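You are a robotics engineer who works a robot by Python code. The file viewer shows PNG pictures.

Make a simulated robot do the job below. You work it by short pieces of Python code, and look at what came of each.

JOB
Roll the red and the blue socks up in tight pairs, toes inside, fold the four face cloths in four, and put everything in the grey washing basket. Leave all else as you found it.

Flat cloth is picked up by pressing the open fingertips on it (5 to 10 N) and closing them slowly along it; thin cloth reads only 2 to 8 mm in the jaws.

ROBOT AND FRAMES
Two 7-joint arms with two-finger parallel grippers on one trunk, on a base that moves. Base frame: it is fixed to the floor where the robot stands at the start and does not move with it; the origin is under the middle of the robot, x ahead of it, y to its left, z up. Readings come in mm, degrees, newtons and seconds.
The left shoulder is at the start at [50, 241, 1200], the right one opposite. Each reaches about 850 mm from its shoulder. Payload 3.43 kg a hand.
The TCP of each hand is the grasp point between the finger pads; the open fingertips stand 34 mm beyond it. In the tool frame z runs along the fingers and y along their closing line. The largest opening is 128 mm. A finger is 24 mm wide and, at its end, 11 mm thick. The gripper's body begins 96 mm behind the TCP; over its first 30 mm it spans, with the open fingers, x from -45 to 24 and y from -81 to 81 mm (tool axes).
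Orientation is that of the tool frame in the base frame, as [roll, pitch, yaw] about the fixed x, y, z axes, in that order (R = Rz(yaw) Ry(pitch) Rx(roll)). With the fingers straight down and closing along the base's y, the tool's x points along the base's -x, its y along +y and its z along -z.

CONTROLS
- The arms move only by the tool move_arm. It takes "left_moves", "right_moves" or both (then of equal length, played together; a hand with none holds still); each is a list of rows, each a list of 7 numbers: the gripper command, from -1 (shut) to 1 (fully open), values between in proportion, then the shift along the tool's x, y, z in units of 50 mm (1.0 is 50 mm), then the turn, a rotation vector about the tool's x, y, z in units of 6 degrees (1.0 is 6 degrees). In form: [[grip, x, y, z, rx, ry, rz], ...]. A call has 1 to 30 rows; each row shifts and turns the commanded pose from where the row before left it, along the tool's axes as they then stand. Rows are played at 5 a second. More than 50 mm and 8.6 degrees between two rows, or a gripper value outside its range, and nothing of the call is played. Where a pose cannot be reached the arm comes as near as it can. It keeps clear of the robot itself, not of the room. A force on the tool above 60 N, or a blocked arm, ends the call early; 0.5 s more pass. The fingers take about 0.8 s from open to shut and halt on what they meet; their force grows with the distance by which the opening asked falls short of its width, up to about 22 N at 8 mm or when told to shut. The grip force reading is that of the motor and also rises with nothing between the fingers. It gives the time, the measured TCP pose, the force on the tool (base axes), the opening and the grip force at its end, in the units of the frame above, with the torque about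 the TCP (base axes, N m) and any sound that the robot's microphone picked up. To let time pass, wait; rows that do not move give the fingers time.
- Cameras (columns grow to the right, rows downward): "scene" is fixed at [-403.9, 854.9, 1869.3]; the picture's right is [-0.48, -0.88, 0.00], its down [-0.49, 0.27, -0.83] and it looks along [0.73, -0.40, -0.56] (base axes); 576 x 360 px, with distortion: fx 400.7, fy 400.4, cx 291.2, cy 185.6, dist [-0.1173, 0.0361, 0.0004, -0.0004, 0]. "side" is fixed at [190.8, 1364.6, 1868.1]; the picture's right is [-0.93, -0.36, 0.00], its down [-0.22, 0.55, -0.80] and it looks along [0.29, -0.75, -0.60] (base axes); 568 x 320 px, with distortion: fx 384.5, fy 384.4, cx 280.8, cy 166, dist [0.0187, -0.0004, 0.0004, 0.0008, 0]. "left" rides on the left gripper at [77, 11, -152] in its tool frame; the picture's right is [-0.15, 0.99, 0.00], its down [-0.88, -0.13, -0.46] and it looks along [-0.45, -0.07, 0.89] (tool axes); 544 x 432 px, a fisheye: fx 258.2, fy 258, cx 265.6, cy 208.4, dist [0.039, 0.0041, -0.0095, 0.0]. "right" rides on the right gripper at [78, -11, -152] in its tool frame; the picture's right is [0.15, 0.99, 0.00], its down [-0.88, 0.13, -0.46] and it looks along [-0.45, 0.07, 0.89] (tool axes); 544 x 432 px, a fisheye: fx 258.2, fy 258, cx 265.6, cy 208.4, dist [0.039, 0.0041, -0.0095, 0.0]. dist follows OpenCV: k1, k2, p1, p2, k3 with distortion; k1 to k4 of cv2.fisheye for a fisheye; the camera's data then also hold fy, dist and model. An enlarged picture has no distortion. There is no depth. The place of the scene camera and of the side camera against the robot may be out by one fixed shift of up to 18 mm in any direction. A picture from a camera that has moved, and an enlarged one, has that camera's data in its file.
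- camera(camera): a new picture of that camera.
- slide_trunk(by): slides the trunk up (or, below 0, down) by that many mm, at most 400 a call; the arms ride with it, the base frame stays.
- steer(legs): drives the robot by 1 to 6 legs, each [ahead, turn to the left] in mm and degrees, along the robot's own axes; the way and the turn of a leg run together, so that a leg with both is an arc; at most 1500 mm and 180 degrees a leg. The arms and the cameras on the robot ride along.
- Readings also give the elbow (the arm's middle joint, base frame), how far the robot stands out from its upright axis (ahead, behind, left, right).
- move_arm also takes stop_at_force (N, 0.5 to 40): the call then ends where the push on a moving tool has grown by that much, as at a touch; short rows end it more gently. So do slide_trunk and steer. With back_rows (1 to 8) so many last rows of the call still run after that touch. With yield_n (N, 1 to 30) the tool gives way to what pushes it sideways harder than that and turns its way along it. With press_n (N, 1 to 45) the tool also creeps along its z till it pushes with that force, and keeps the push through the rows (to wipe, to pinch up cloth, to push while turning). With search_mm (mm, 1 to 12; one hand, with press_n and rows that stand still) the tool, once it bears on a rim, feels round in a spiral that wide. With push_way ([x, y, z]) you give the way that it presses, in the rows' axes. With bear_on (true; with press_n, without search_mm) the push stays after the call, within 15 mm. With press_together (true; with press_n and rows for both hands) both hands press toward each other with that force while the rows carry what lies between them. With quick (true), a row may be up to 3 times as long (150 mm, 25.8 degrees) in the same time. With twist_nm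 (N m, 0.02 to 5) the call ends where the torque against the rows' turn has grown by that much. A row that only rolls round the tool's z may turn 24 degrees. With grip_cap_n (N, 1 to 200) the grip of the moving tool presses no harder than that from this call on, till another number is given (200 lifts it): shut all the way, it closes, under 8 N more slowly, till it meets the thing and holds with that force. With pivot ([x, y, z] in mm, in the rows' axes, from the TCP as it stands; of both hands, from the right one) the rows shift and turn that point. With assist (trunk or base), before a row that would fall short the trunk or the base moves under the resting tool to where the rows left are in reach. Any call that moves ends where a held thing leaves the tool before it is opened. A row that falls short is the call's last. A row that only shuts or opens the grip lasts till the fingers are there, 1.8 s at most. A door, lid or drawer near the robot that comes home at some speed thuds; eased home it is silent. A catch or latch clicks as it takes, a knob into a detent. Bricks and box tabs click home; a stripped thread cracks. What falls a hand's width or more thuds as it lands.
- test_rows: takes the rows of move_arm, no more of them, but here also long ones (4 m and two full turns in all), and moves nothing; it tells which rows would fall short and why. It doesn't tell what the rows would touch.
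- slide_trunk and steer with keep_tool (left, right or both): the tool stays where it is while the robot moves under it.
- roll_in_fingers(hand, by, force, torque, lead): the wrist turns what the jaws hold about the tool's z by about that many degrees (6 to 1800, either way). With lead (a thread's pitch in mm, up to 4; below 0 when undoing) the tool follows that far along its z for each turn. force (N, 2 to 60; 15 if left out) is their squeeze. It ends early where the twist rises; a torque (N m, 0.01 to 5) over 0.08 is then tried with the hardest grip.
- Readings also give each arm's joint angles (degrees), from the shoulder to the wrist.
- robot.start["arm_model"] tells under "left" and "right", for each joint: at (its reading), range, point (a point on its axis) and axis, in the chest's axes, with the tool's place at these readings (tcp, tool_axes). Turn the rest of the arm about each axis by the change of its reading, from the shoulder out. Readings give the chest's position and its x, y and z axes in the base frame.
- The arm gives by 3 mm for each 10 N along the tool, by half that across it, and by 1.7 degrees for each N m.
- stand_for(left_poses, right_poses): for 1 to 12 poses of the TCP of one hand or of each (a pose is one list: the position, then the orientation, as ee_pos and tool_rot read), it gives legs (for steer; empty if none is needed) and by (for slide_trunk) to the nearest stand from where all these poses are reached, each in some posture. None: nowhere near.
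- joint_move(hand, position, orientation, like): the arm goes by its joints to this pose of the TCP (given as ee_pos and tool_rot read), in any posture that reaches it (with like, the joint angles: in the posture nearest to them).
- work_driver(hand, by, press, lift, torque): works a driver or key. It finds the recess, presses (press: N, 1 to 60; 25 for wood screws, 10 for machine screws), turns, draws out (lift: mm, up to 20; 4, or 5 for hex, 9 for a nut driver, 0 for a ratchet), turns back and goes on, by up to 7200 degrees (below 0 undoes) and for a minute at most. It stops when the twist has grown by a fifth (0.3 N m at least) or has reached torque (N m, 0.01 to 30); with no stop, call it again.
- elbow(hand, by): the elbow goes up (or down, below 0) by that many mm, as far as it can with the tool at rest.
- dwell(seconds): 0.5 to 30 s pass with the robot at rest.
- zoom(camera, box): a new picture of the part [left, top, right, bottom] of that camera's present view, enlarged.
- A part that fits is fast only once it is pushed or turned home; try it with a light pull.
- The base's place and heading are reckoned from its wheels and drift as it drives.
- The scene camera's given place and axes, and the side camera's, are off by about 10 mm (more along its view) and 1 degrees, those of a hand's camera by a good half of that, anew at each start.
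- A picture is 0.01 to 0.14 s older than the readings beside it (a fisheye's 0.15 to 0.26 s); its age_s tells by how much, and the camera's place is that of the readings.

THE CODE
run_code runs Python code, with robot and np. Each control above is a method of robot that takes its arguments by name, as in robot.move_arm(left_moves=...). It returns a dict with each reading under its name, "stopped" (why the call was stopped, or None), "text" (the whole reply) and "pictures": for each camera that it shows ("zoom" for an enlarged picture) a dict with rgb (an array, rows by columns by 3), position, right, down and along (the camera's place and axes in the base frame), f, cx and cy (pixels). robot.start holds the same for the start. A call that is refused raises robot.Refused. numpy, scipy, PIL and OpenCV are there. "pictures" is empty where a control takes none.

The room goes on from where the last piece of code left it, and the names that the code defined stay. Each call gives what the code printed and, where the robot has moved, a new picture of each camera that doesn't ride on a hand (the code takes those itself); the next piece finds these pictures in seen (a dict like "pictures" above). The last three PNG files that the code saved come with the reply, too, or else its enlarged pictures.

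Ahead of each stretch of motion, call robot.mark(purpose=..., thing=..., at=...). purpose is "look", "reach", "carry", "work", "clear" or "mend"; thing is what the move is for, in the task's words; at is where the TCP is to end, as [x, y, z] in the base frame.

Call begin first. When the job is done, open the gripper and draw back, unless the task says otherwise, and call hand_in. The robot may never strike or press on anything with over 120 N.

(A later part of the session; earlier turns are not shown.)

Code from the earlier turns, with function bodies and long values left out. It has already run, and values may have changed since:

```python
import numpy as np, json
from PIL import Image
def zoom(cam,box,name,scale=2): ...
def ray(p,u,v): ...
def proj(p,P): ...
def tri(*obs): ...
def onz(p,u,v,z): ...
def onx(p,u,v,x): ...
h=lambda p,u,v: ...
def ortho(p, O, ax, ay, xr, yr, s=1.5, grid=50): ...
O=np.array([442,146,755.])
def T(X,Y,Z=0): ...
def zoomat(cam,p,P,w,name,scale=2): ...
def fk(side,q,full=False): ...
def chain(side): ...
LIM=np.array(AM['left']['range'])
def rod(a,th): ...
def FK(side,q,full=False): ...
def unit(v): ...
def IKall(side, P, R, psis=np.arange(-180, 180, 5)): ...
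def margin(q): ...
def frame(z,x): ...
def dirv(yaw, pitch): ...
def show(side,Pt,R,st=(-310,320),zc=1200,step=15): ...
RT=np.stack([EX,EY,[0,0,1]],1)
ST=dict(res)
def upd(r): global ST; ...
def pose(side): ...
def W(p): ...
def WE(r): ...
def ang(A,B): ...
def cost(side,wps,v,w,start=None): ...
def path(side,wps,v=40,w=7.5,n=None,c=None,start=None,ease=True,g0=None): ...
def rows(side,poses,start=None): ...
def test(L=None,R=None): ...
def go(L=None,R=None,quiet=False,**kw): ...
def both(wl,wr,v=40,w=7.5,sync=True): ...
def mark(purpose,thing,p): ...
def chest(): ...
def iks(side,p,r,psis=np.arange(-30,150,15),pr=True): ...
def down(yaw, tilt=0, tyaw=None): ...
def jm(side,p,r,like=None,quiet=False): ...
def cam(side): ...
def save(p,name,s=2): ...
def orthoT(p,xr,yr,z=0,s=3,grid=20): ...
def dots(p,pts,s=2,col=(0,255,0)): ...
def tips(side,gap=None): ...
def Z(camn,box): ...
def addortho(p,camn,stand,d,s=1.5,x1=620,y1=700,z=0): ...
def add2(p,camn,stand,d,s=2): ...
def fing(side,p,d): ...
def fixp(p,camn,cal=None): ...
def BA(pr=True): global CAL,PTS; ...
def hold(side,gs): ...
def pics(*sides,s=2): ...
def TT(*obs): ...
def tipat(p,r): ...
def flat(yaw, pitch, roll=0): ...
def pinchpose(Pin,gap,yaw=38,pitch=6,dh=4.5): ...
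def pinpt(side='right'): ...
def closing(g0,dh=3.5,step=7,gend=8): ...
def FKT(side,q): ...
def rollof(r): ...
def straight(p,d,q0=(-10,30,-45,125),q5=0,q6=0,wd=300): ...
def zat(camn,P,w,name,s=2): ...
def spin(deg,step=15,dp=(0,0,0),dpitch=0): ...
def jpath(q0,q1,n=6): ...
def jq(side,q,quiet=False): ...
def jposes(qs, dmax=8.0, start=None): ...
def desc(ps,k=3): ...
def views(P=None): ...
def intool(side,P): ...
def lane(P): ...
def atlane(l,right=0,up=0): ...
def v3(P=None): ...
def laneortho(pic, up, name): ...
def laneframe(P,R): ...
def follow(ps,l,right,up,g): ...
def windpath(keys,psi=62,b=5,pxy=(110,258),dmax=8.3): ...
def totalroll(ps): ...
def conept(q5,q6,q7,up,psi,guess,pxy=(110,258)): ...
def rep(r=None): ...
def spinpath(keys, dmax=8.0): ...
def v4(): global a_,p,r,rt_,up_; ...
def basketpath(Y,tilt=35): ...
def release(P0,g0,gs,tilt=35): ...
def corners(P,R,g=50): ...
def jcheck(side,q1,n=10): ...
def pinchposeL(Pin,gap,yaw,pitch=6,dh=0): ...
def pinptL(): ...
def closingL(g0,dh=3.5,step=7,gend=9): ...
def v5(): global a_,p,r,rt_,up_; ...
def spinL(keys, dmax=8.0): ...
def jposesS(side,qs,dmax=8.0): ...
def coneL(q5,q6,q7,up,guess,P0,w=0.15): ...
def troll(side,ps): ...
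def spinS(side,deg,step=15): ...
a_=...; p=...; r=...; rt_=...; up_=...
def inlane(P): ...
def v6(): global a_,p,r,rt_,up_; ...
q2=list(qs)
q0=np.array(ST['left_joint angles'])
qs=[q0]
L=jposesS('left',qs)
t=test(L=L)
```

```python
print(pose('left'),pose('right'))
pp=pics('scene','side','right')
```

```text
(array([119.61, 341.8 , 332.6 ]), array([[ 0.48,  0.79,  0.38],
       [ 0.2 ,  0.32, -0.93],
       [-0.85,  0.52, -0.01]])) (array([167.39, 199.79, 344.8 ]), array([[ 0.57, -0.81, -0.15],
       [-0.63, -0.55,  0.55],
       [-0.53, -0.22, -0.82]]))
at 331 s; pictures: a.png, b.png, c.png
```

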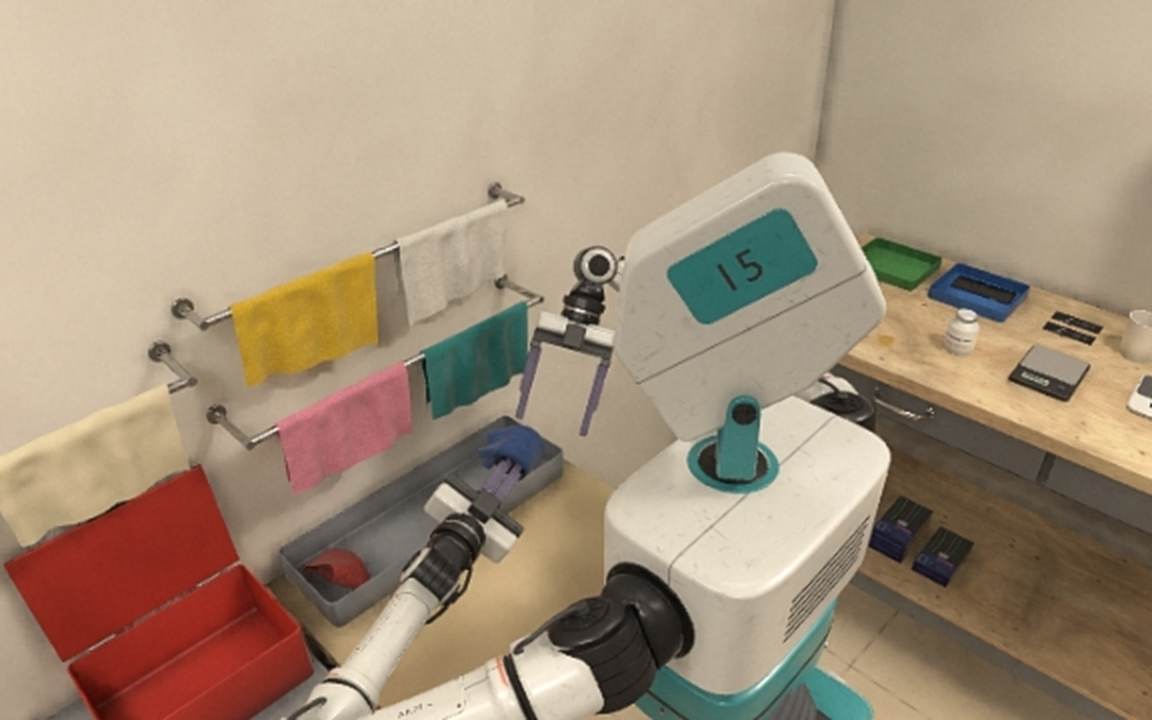

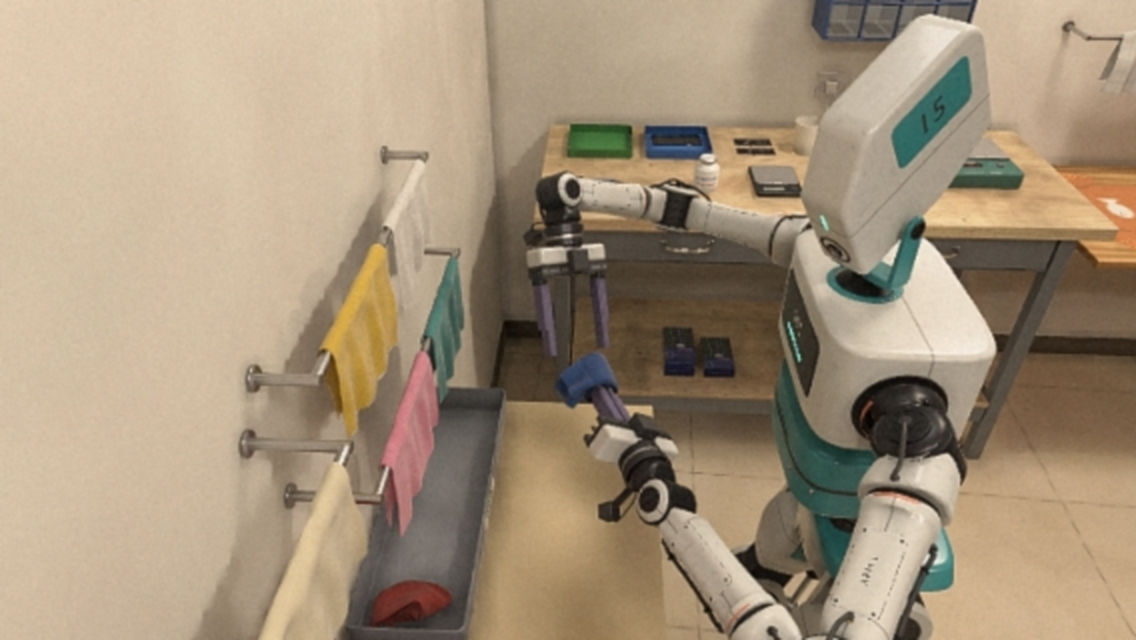

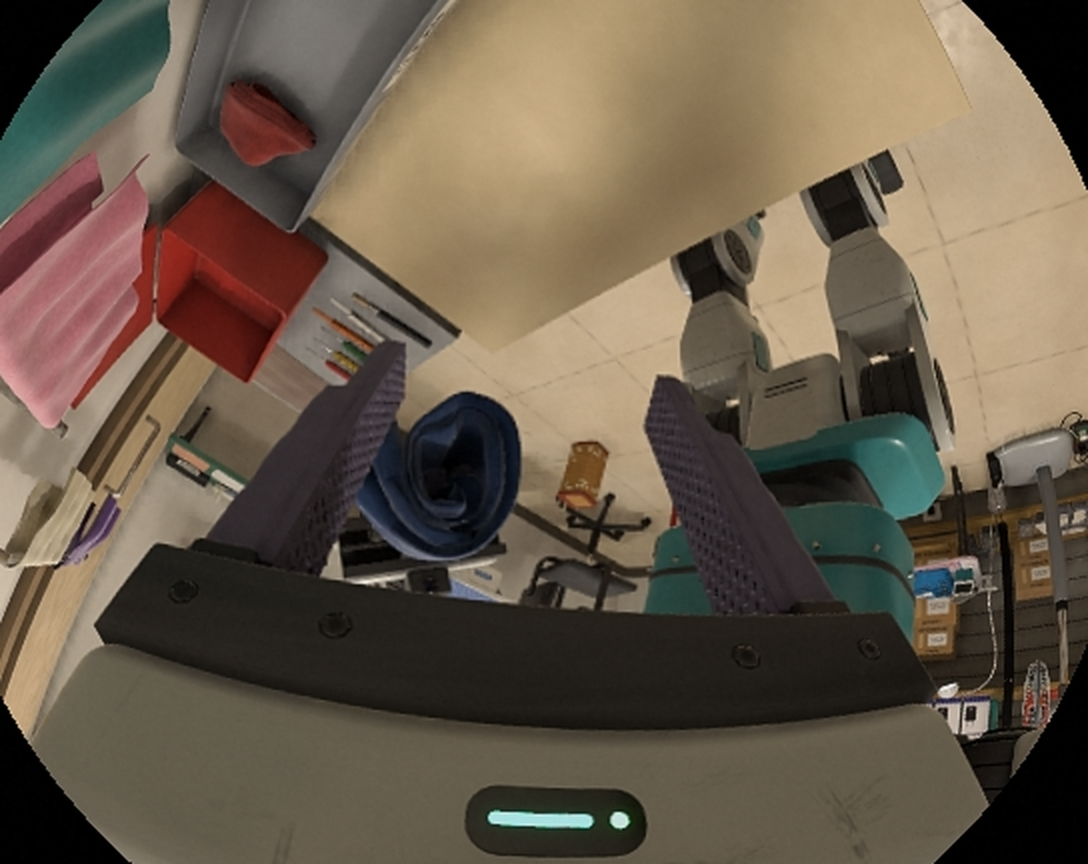

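```python
zs=v6()
print(p,a_,rt_,up_)
```

```text
roll 148.50314911830364
[119.61 341.8  332.6 ] [ 0.38 -0.93 -0.01] [-0.93 -0.38  0.  ] [ 0.   -0.01  1.  ]
at 331 s; pictures: a.png, b.png, c.png
```

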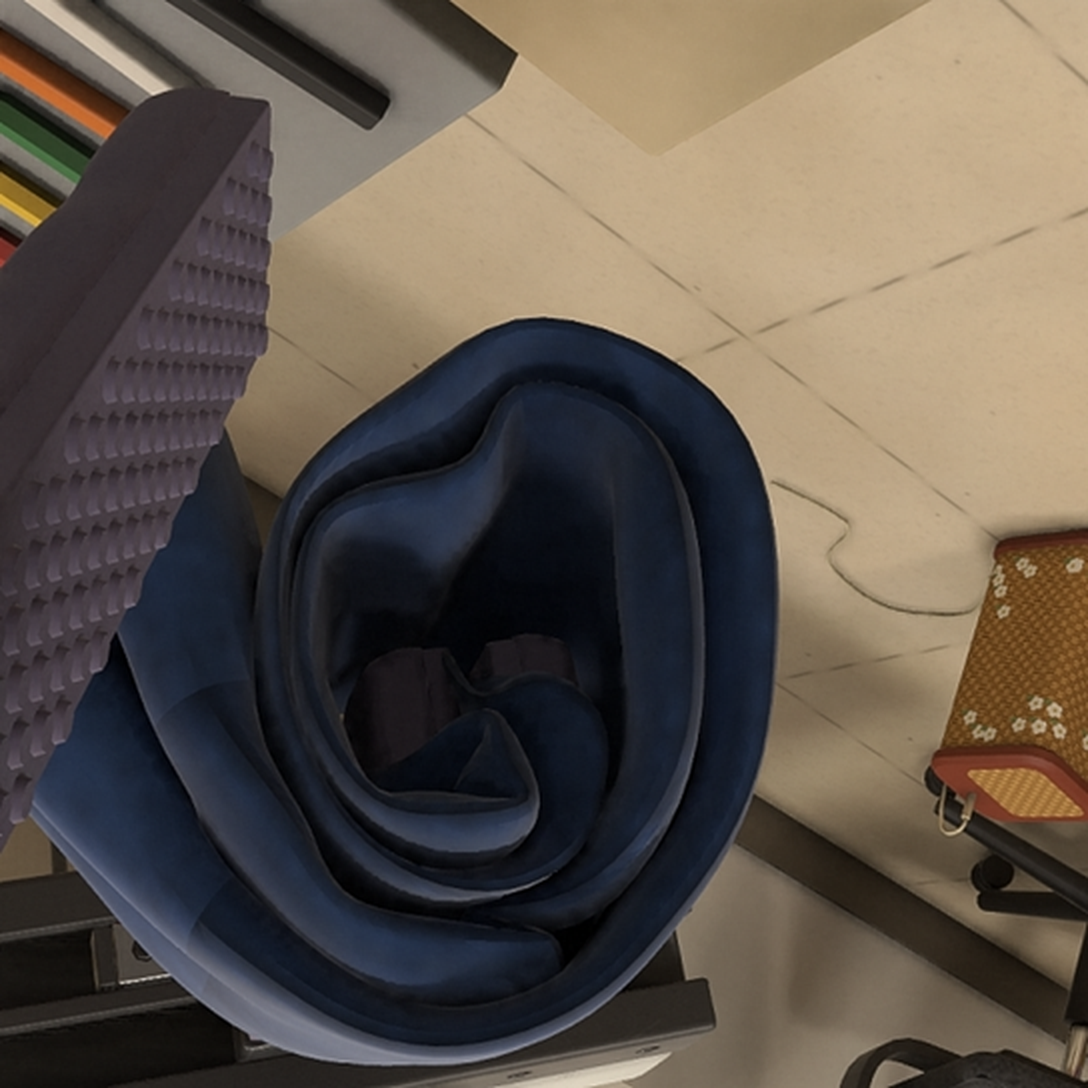

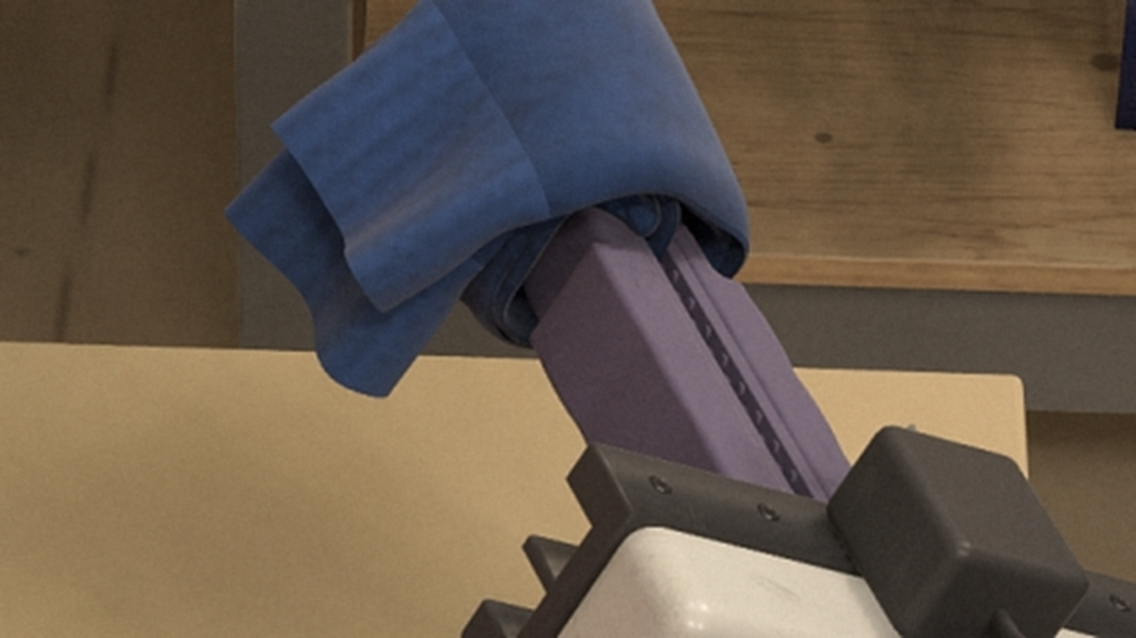

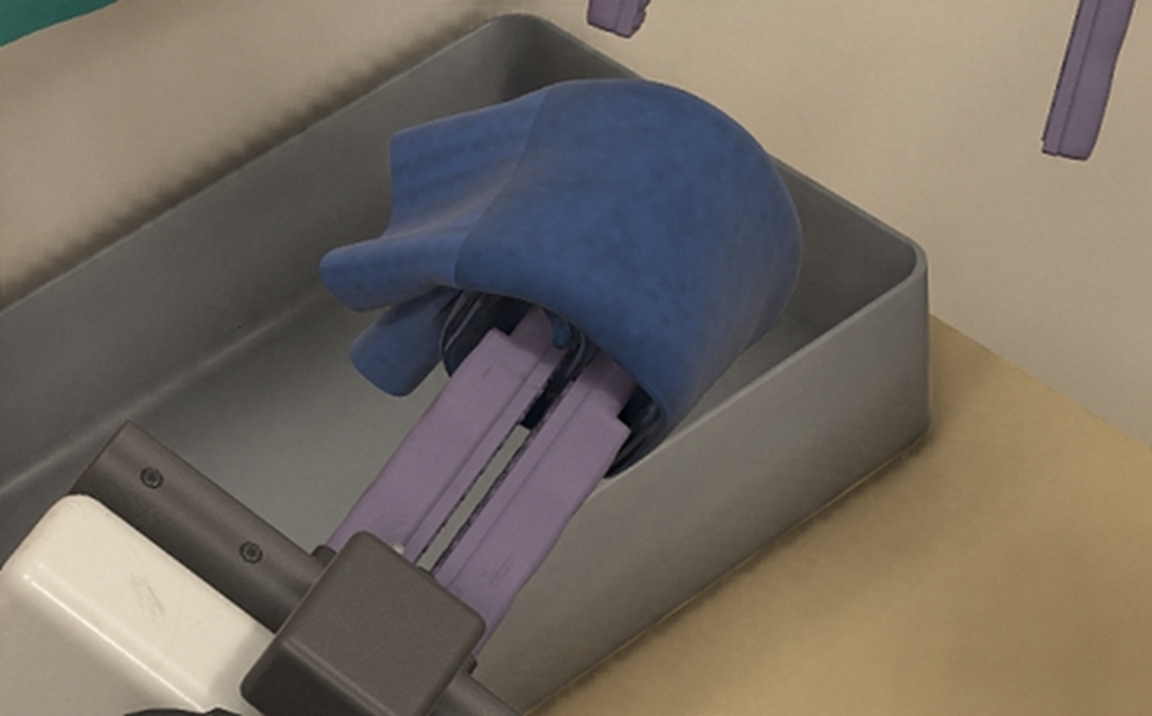

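```python
zat('side',[415,530,30],70,'a.png'); zat('scene',[415,530,30],70,'b.png'); zat('right',[415,530,30],80,'c.png')
```

```text
at 331 s; pictures: a.png, b.png, c.png
```

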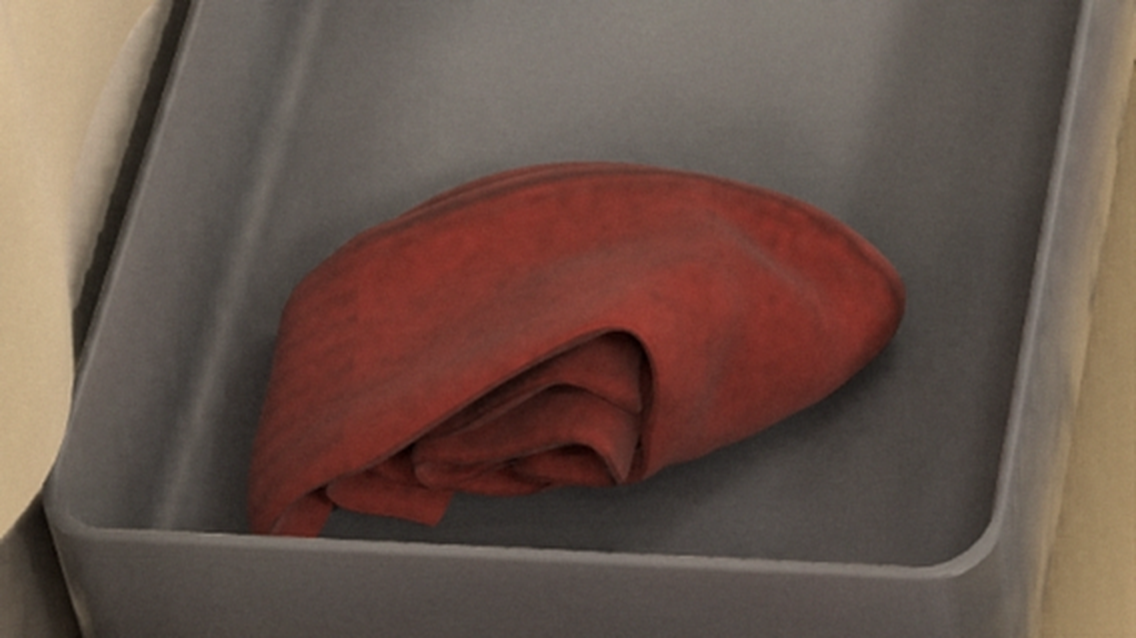

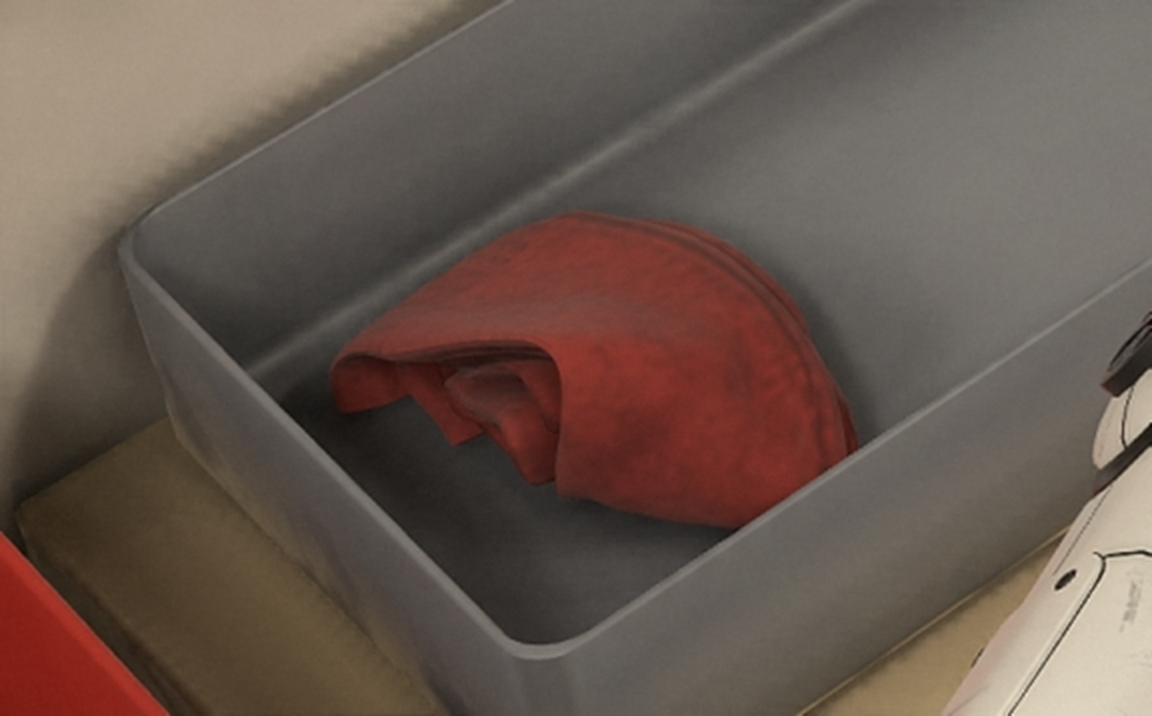

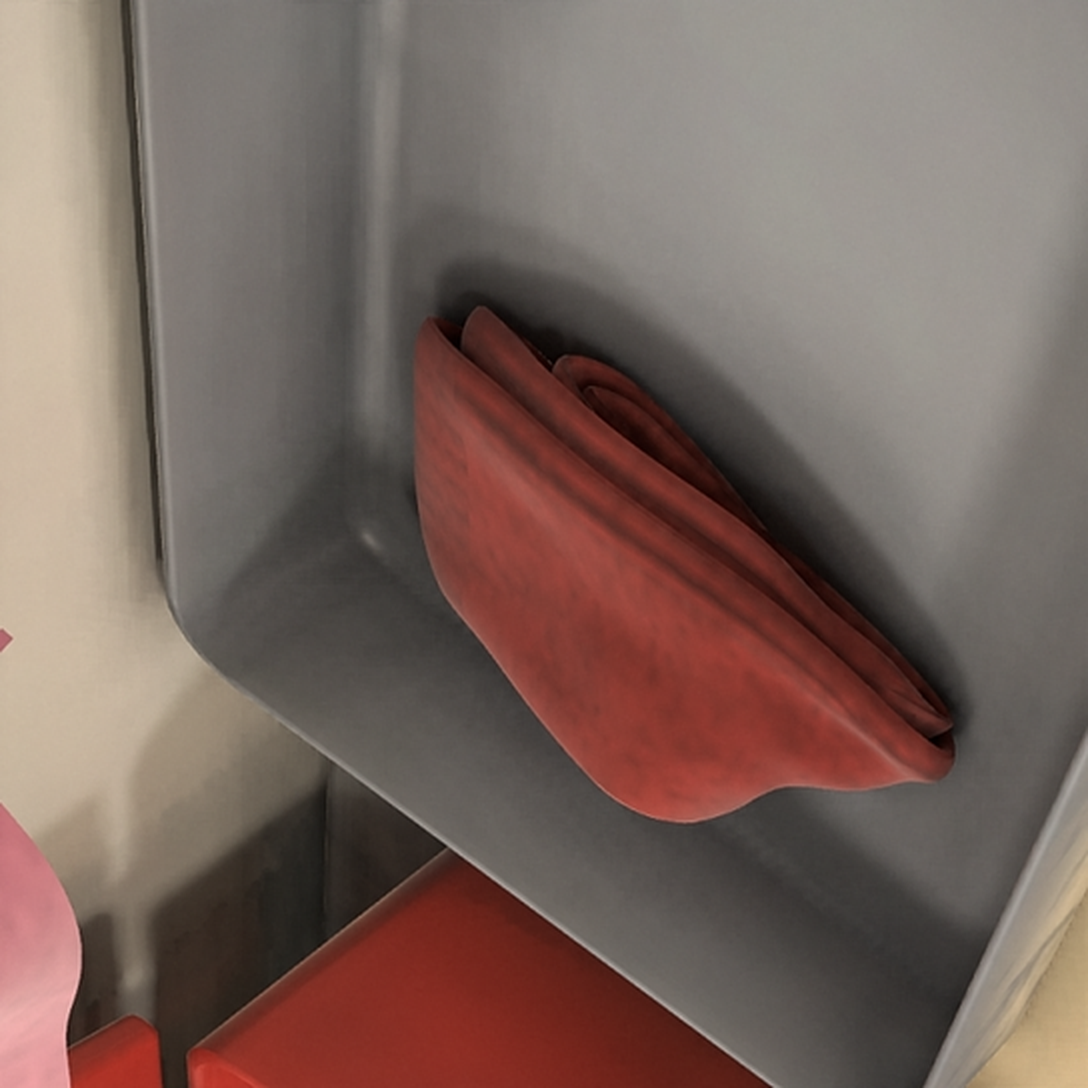

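```python
zsc=zat('scene',atlane(0,0,10),80,'x.png'); zsi=zat('side',atlane(0,0,10),70,'x.png'); zr=zat('right',atlane(-10,0,0),130,'x.png'); zl=zat('left',atlane(0,0,0),260,'x.png')
laneortho(zsc,35,'x1.png'); laneortho(zsi,35,'x2.png')
im=np.hstack([np.array(Image.open('x1.png'))[:700],np.array(Image.open('x2.png'))[:700]]); Image.fromarray(im).save('a.png')
# mouth view at lane -25, seen from the front (image up = up, image left = rt_)
Image.fromarray(ortho(zr,W(atlane(-25)),RT@up_,RT@rt_,(-70,70),(-80,70),s=6,grid=10)).save('b.png')
save(zl,'c.png')
print(LIM)
for pit in (5,15,25):
    R_=flat(112,pit,90); P_=tipat(atlane(-3,0,20),R_); print(pit); iks('right',P_,R_)
print(inlane(RT.T@(np.array(zr['position'])-O)))
```

```text
[[ -66.  170.]
 [ -23.  147.]
 [-147.  147.]
 [   2.  144.]
 [-164.  164.]
 [-115.  115.]
 [-172.  172.]]
5
right [146.24 275.94 355.26]
    0 [  43.    2.    1.   78.   99. -113.   33.] elb [-31.  65. 234.] m 2
    0 [  43.    2.    1.   78.  -81.  113. -147.] elb [-31.  65. 234.] m 2
    15 [  44.   11.  -11.   78.  110. -103.   30.] elb [-32.  19. 241.] m 12
    15 [  44.   11.  -11.   78.  -70.  103. -150.] elb [-32.  19. 241.] m 12
    30 [ 47.  20. -23.  78. 121. -95.  26.] elb [-30. -23. 259.] m 20
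    30 [  47.   20.  -23.   78.  -59.   95. -154.] elb [-30. -23. 259.] m 18
    45 [ 52.  28. -37.  78. 132. -87.  20.] elb [-28. -60. 287.] m 28
    45 [  52.   28.  -37.   78.  -48.   87. -160.] elb [-28. -60. 287.] m 12
    60 [ 60.  35. -53.  78. 145. -80.  13.] elb [-24. -88. 324.] m 19
    60 [  60.   35.  -53.   78.  -35.   80. -167.] elb [-24. -88. 324.] m 5
    75 [ 70.  39. -71.  78. 158. -76.   4.] elb [ -18. -105.  366.] m 6
    105 [  94.   39. -110.   78.    6.   73.  165.] elb [  -5. -104.  457.] m 7
    120 [ 104.   35. -128.   78. -159.  -75.  -25.] elb [  1. -86. 499.] m 5
    120 [ 104.   35. -128.   78.   21.   75.  155.] elb [  1. -86. 499.] m 17
    135 [ 112.   28. -144.   78. -146.  -80.  -34.] elb [  7. -58. 535.] m 3
    135 [ 112.   28. -144.   78.   34.   80.  146.] elb [  7. -58. 535.] m 3
15
right [145.86 276.9  361.1 ]
    15 [  48.   11.  -11.   81.  103. -107.   34.] elb [-17.  22. 258.] m 8
    15 [  48.   11.  -11.   81.  -77.  107. -146.] elb [-17.  22. 258.] m 8
    30 [ 51.  20. -23.  81. 114. -98.  31.] elb [-17. -22. 276.] m 17
    30 [  51.   20.  -23.   81.  -66.   98. -149.] elb [-17. -22. 276.] m 17
    45 [ 57.  28. -37.  81. 125. -89.  26.] elb [-16. -60. 306.] m 26
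    45 [  57.   28.  -37.   81.  -55.   89. -154.] elb [-16. -60. 306.] m 18
    60 [ 65.  35. -53.  81. 137. -82.  20.] elb [-15. -88. 344.] m 27
    60 [  65.   35.  -53.   81.  -43.   82. -160.] elb [-15. -88. 344.] m 12
    75 [ 75.  40. -71.  81. 150. -76.  12.] elb [ -13. -106.  388.] m 14
    75 [  75.   40.  -71.   81.  -30.   76. -168.] elb [ -13. -106.  388.] m 4
    90 [ 88.  41. -90.  81. 164. -72.   2.] elb [ -11. -112.  435.] m 0
    120 [ 110.   35. -128.   81.   13.   71.  162.] elb [ -6. -87. 526.] m 10
    135 [ 118.   28. -144.   81. -153.  -75.  -28.] elb [ -4. -58. 563.] m 3
    135 [ 118.   28. -144.   81.   27.   75.  152.] elb [ -4. -58. 563.] m 3
25
right [145.1  278.78 366.66]
    15 [  53.    9.  -12.   83.   96. -112.   38.] elb [ -2.  30. 276.] m 3
    15 [  53.    9.  -12.   83.  -84.  112. -142.] elb [ -2.  30. 276.] m 3
    30 [  56.   19.  -24.   83.  107. -102.   36.] elb [ -2. -15. 295.] m 13
    30 [  56.   19.  -24.   83.  -73.  102. -144.] elb [ -2. -15. 295.] m 13
    45 [ 61.  27. -37.  83. 118. -93.  32.] elb [ -3. -54. 324.] m 22
    45 [  61.   27.  -37.   83.  -62.   93. -148.] elb [ -3. -54. 324.] m 22
    60 [ 69.  34. -53.  83. 129. -85.  27.] elb [ -4. -84. 363.] m 30
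    60 [  69.   34.  -53.   83.  -51.   85. -153.] elb [ -4. -84. 363.] m 19
    75 [ 80.  39. -71.  83. 141. -77.  20.] elb [  -6. -102.  408.] m 23
    75 [  80.   39.  -71.   83.  -39.   77. -160.] elb [  -6. -102.  408.] m 12
    90 [ 92.  40. -90.  83. 155. -72.  11.] elb [  -8. -109.  456.] m 9
    90 [  92.   40.  -90.   83.  -25.   72. -169.] elb [  -8. -109.  456.] m 3
    120 [ 116.   34. -127.   83.    4.   68.  170.] elb [-13. -84. 549.] m 2
    120 [-64. 146.  53.  83.   4.  68. 170.] elb [-13. -84. 549.] m 1
    135 [ 124.   27. -143.   83. -161.  -70.  -21.] elb [-15. -54. 588.] m 3
    135 [ 124.   27. -143.   83.   19.   70.  159.] elb [-15. -54. 588.] m 4
[-258.  -15.   96.]
at 331 s; pictures: a.png, b.png, c.png
```

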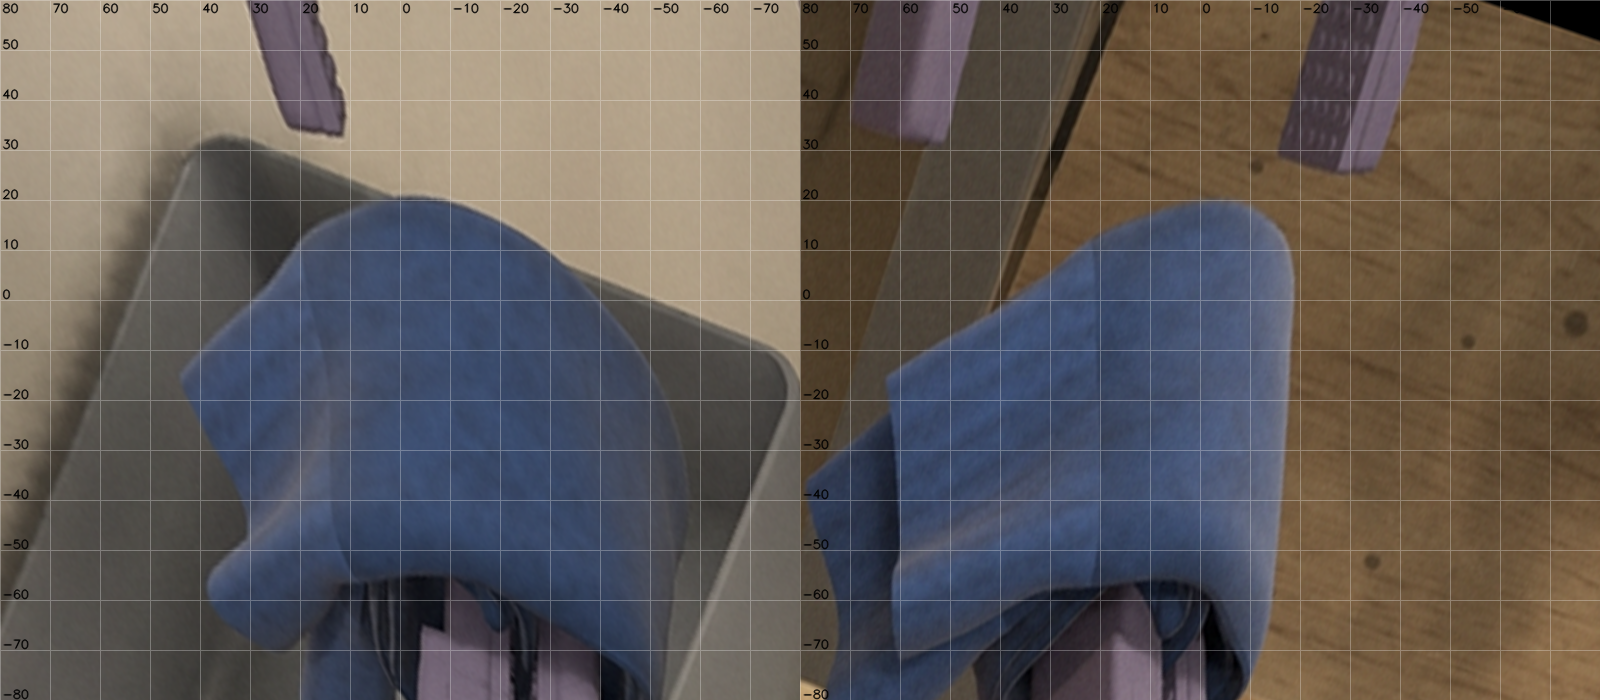

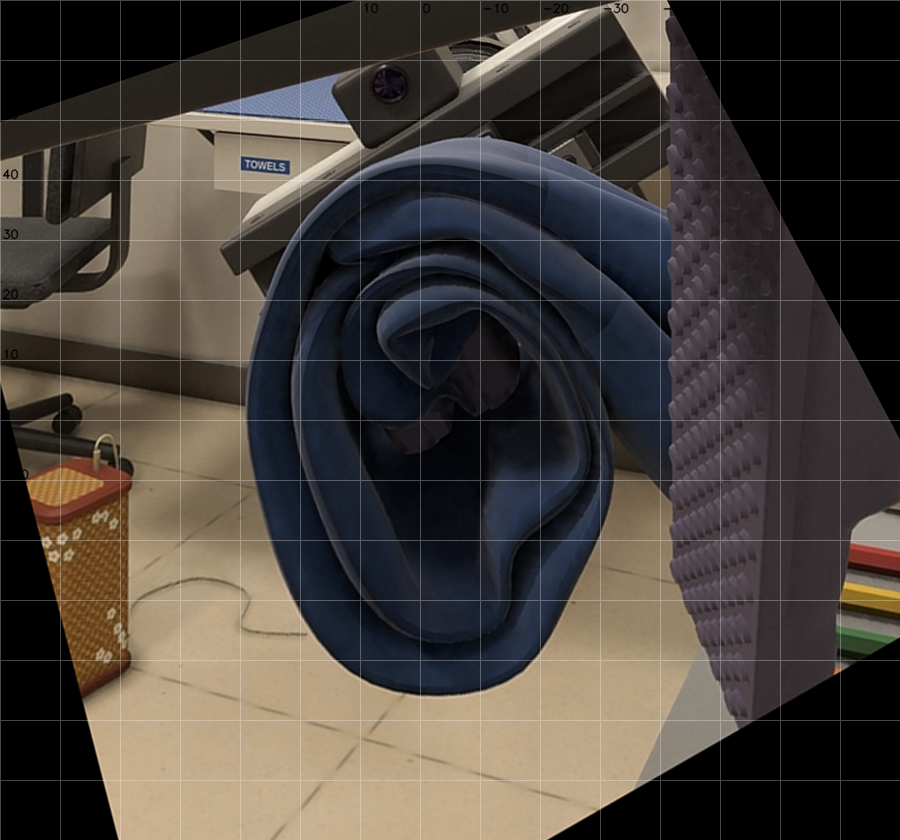

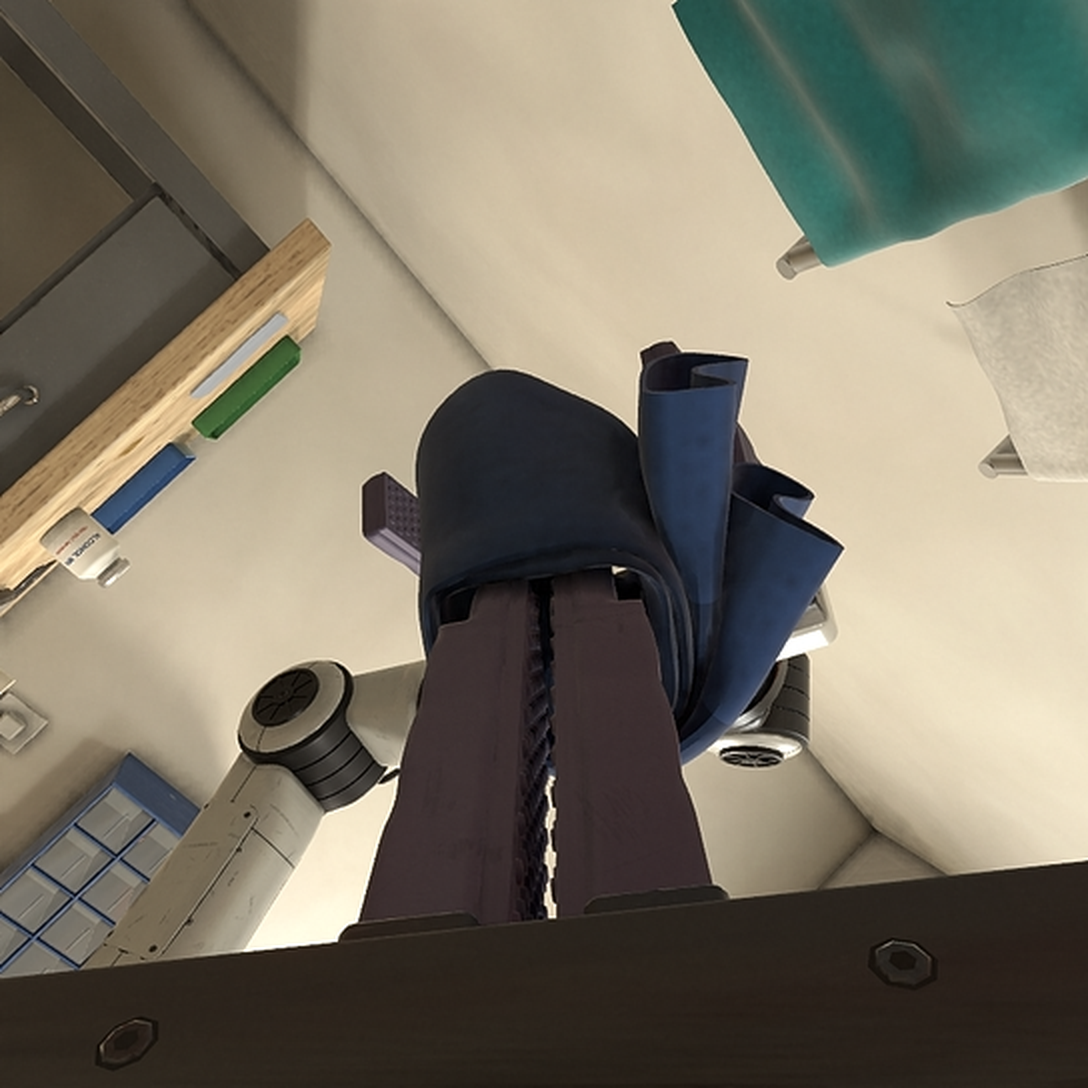

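```python
zr0=zr
n_=up_*np.cos(np.radians(30))+rt_*0.5; t_=-rt_*np.cos(np.radians(30))+up_*0.5
Rg=frame(-a_+np.tan(np.radians(12))*t_-np.tan(np.radians(8))*n_,-t_)
print(Rg.round(2))
Ppre=tipat(atlane(-62,12,15),Rg)
iks('right',Ppre,Rg,np.arange(15,100,15))
Pp=path('right',[(Ppre,Rg,56)],v=30,w=8)
for P_,R_,g in Pp: print(inlane(P_+34*R_[:,2]+R_[:,1]*g/2),inlane(P_+34*R_[:,2]-R_[:,1]*g/2),round(g))
test(R=Pp)
Rf=flat(0,28,0); iks('right',tipat([430,60,40],Rf),Rf,np.arange(0,100,15));
```

```text
[[-0.85 -0.51 -0.14]
 [-0.12 -0.06  0.99]
 [-0.51  0.86 -0.01]]
right [149.14 214.51 347.05]
    15 [ 32.  20.  -3.  90. 113. -94.   0.] elb [-85. -28. 209.] m 21
    30 [ 34.  30. -14.  90. 124. -85.  -5.] elb [-90. -75. 232.] m 30
    45 [ 38.  40. -28.  90. 135. -76. -12.] elb [ -92. -115.  265.] m 29
    45 [ 38.  40. -28.  90. -45.  76. 168.] elb [ -92. -115.  265.] m 4
    60 [ 47.  48. -44.  90. 149. -70. -20.] elb [ -89. -146.  308.] m 15
    60 [ 47.  48. -44.  90. -31.  70. 160.] elb [ -89. -146.  308.] m 12
    75 [ 61.  54. -66.  90. 163. -65. -31.] elb [ -82. -165.  357.] m 1
    75 [ 61.  54. -66.  90. -17.  65. 149.] elb [ -82. -165.  357.] m 23
    90 [ 79.  56. -92.  90.  -1.  63. 137.] elb [ -72. -171.  408.] m 35
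[-103.   53.  -23.] [-87. -38.  -5.] 94
[-95.  55. -17.] [-87. -36.  -7.] 91
[-89.  55. -11.] [-86. -33.  -9.] 88
[-83.  55.  -5.] [-85. -30. -11.] 85
[-77.  54.   1.] [-84. -27. -12.] 82
[-73.  52.   6.] [-83. -23. -13.] 79
[-69.  50.  12.] [-81. -20. -14.] 76
[-65.  47.  18.] [-79. -17. -14.] 73
[-63.  44.  23.] [-77. -14. -14.] 70
[-61.  40.  27.] [-74. -11. -13.] 67
[-59.  36.  31.] [-72.  -8. -13.] 64
[-58.  32.  35.] [-70.  -5. -11.] 61
[-58.  28.  38.] [-67.  -3. -10.] 58
[-58.  26.  39.] [-66.  -2.  -9.] 56
test 14 rows: every row is in reach
right [399.98  60.    55.96]
    15 [  26.    9.  -11.   67.    1.  -30. -166.] elb [-107.   29.  178.] m 6
    30 [  28.   17.  -24.   67.   -1.  -30. -150.] elb [-100.   -8.  191.] m 22
    45 [  33.   24.  -39.   67.   -3.  -31. -133.] elb [-88. -40. 212.] m 39
    60 [  40.   30.  -54.   67.   -5.  -31. -116.] elb [-72. -64. 240.] m 53
    75 [  48.   34.  -71.   67.   -6.  -32. -100.] elb [-53. -80. 271.] m 57
    90 [ 58.  35. -89.  67.  -7. -33. -85.] elb [-33. -85. 305.] m 58
at 331 s; pictures: scene, side
```

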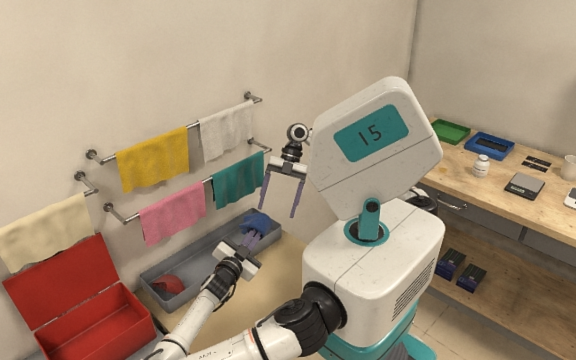

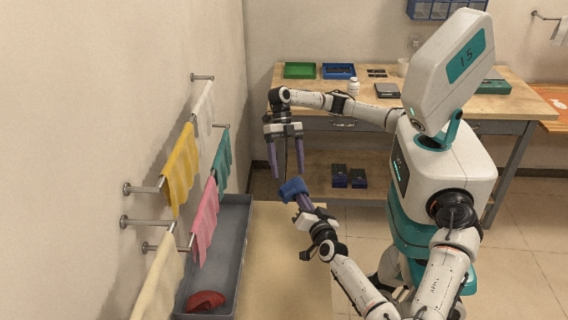

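```python
mark('reach','blue socks',tipat(atlane(-4,8,15),Rg))
go(R=Pp)
zr=zat('right',atlane(-25,5,10),190,'a.png'); zsi=zat('side',atlane(-20,0,10),70,'b.png')
Image.fromarray(ortho(zr,W(atlane(-25)),RT@up_,RT@rt_,(-70,70),(-80,70),s=6,grid=10)).save('c.png')
print(inlane(RT.T@(np.array(zr['position'])-O)))
```

```text
L p [119.8 342.  332.4] z [ 0.38 -0.93 -0.01] x [ 0.48  0.2  -0.85] F [-5.3  2.9  1.5] gap 3.4 gf 21.7 q [  61.   61.  -81.  126. -149.   -6. -174.]
R p [150.  214.3 347. ] z [-0.14  0.99 -0.01] x [-0.85 -0.12 -0.51] F [ 3.1 -1.9 -3.2] gap 57.5 gf 0.0 q [ 48.  48. -45.  90. 149. -70. -21.]
t 334.6 stopped None chestz 1201.1 {}
[-222.  115.  -33.]
at 335 s; pictures: scene, side, a.png, b.png, c.png
```

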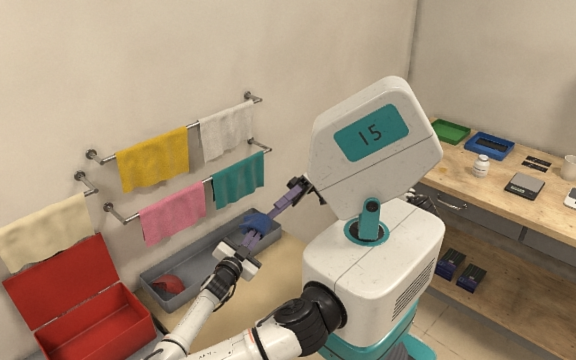

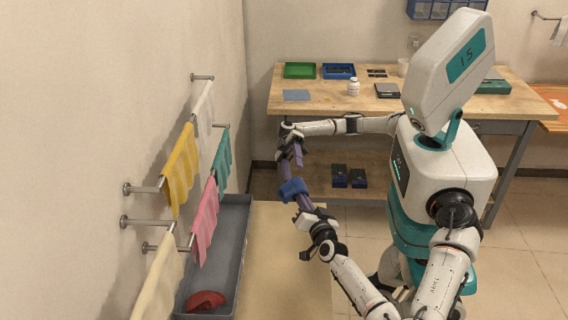

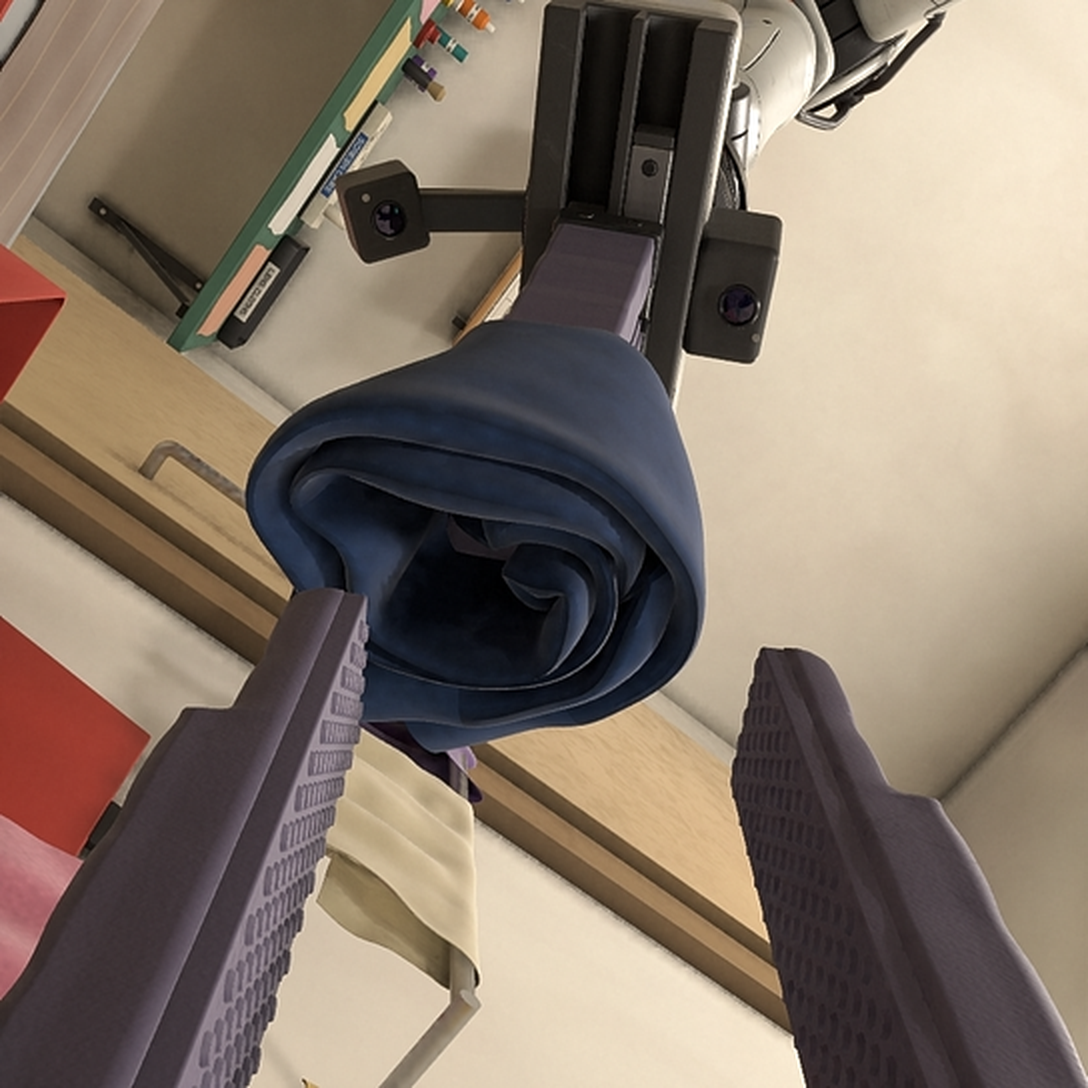

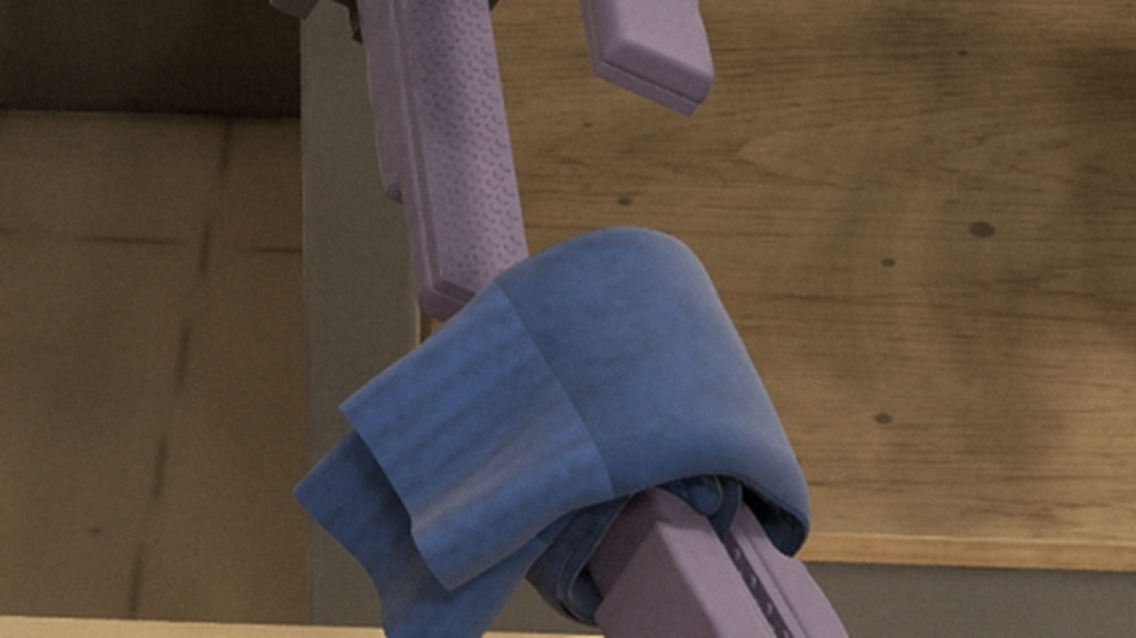

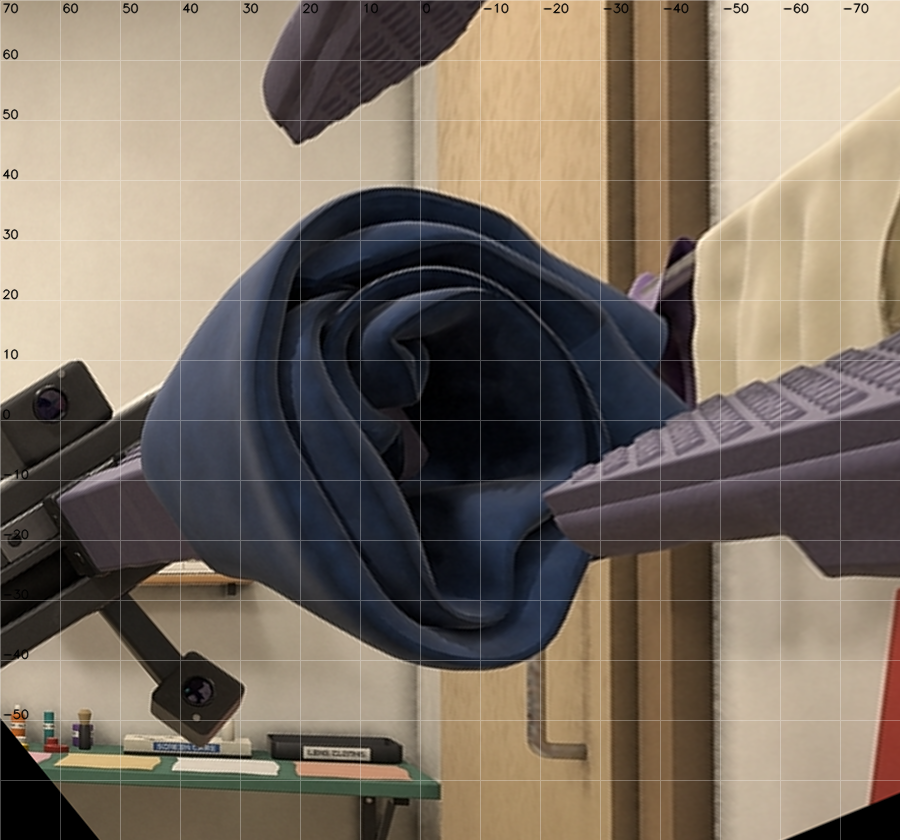

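```python
def gp(l,s,t): return tipat(atlane(l)+n_*s+t_*t,Rg)
Pp=path('right',[(gp(-45,19.5,0),Rg,46),(gp(-5,19.5,0),Rg,46)],v=12)
print(len(Pp)); go(R=Pp)
zr=zat('right',atlane(-25,5,10),190,'a.png'); zsi=zat('side',atlane(-20,0,10),70,'b.png'); zat('scene',atlane(-10,0,10),80,'c.png');
```

```text
6
L p [119.5 342.1 332.5] z [ 0.38 -0.93 -0.01] x [ 0.48  0.2  -0.85] F [-5.8  3.8  1.7] gap 3.4 gf 21.8 q [  62.   61.  -81.  126. -149.   -6. -173.]
R p [129.7 267.8 349.5] z [-0.14  0.99 -0.01] x [-0.85 -0.12 -0.51] F [ 5.4 -3.8 -2.8] gap 46.9 gf 0.3 q [ 45.  44. -45.  97. 143. -62. -16.]
t 336.2 stopped None chestz 1200.6 {}
at 336 s; pictures: scene, side, a.png, b.png, c.png
```

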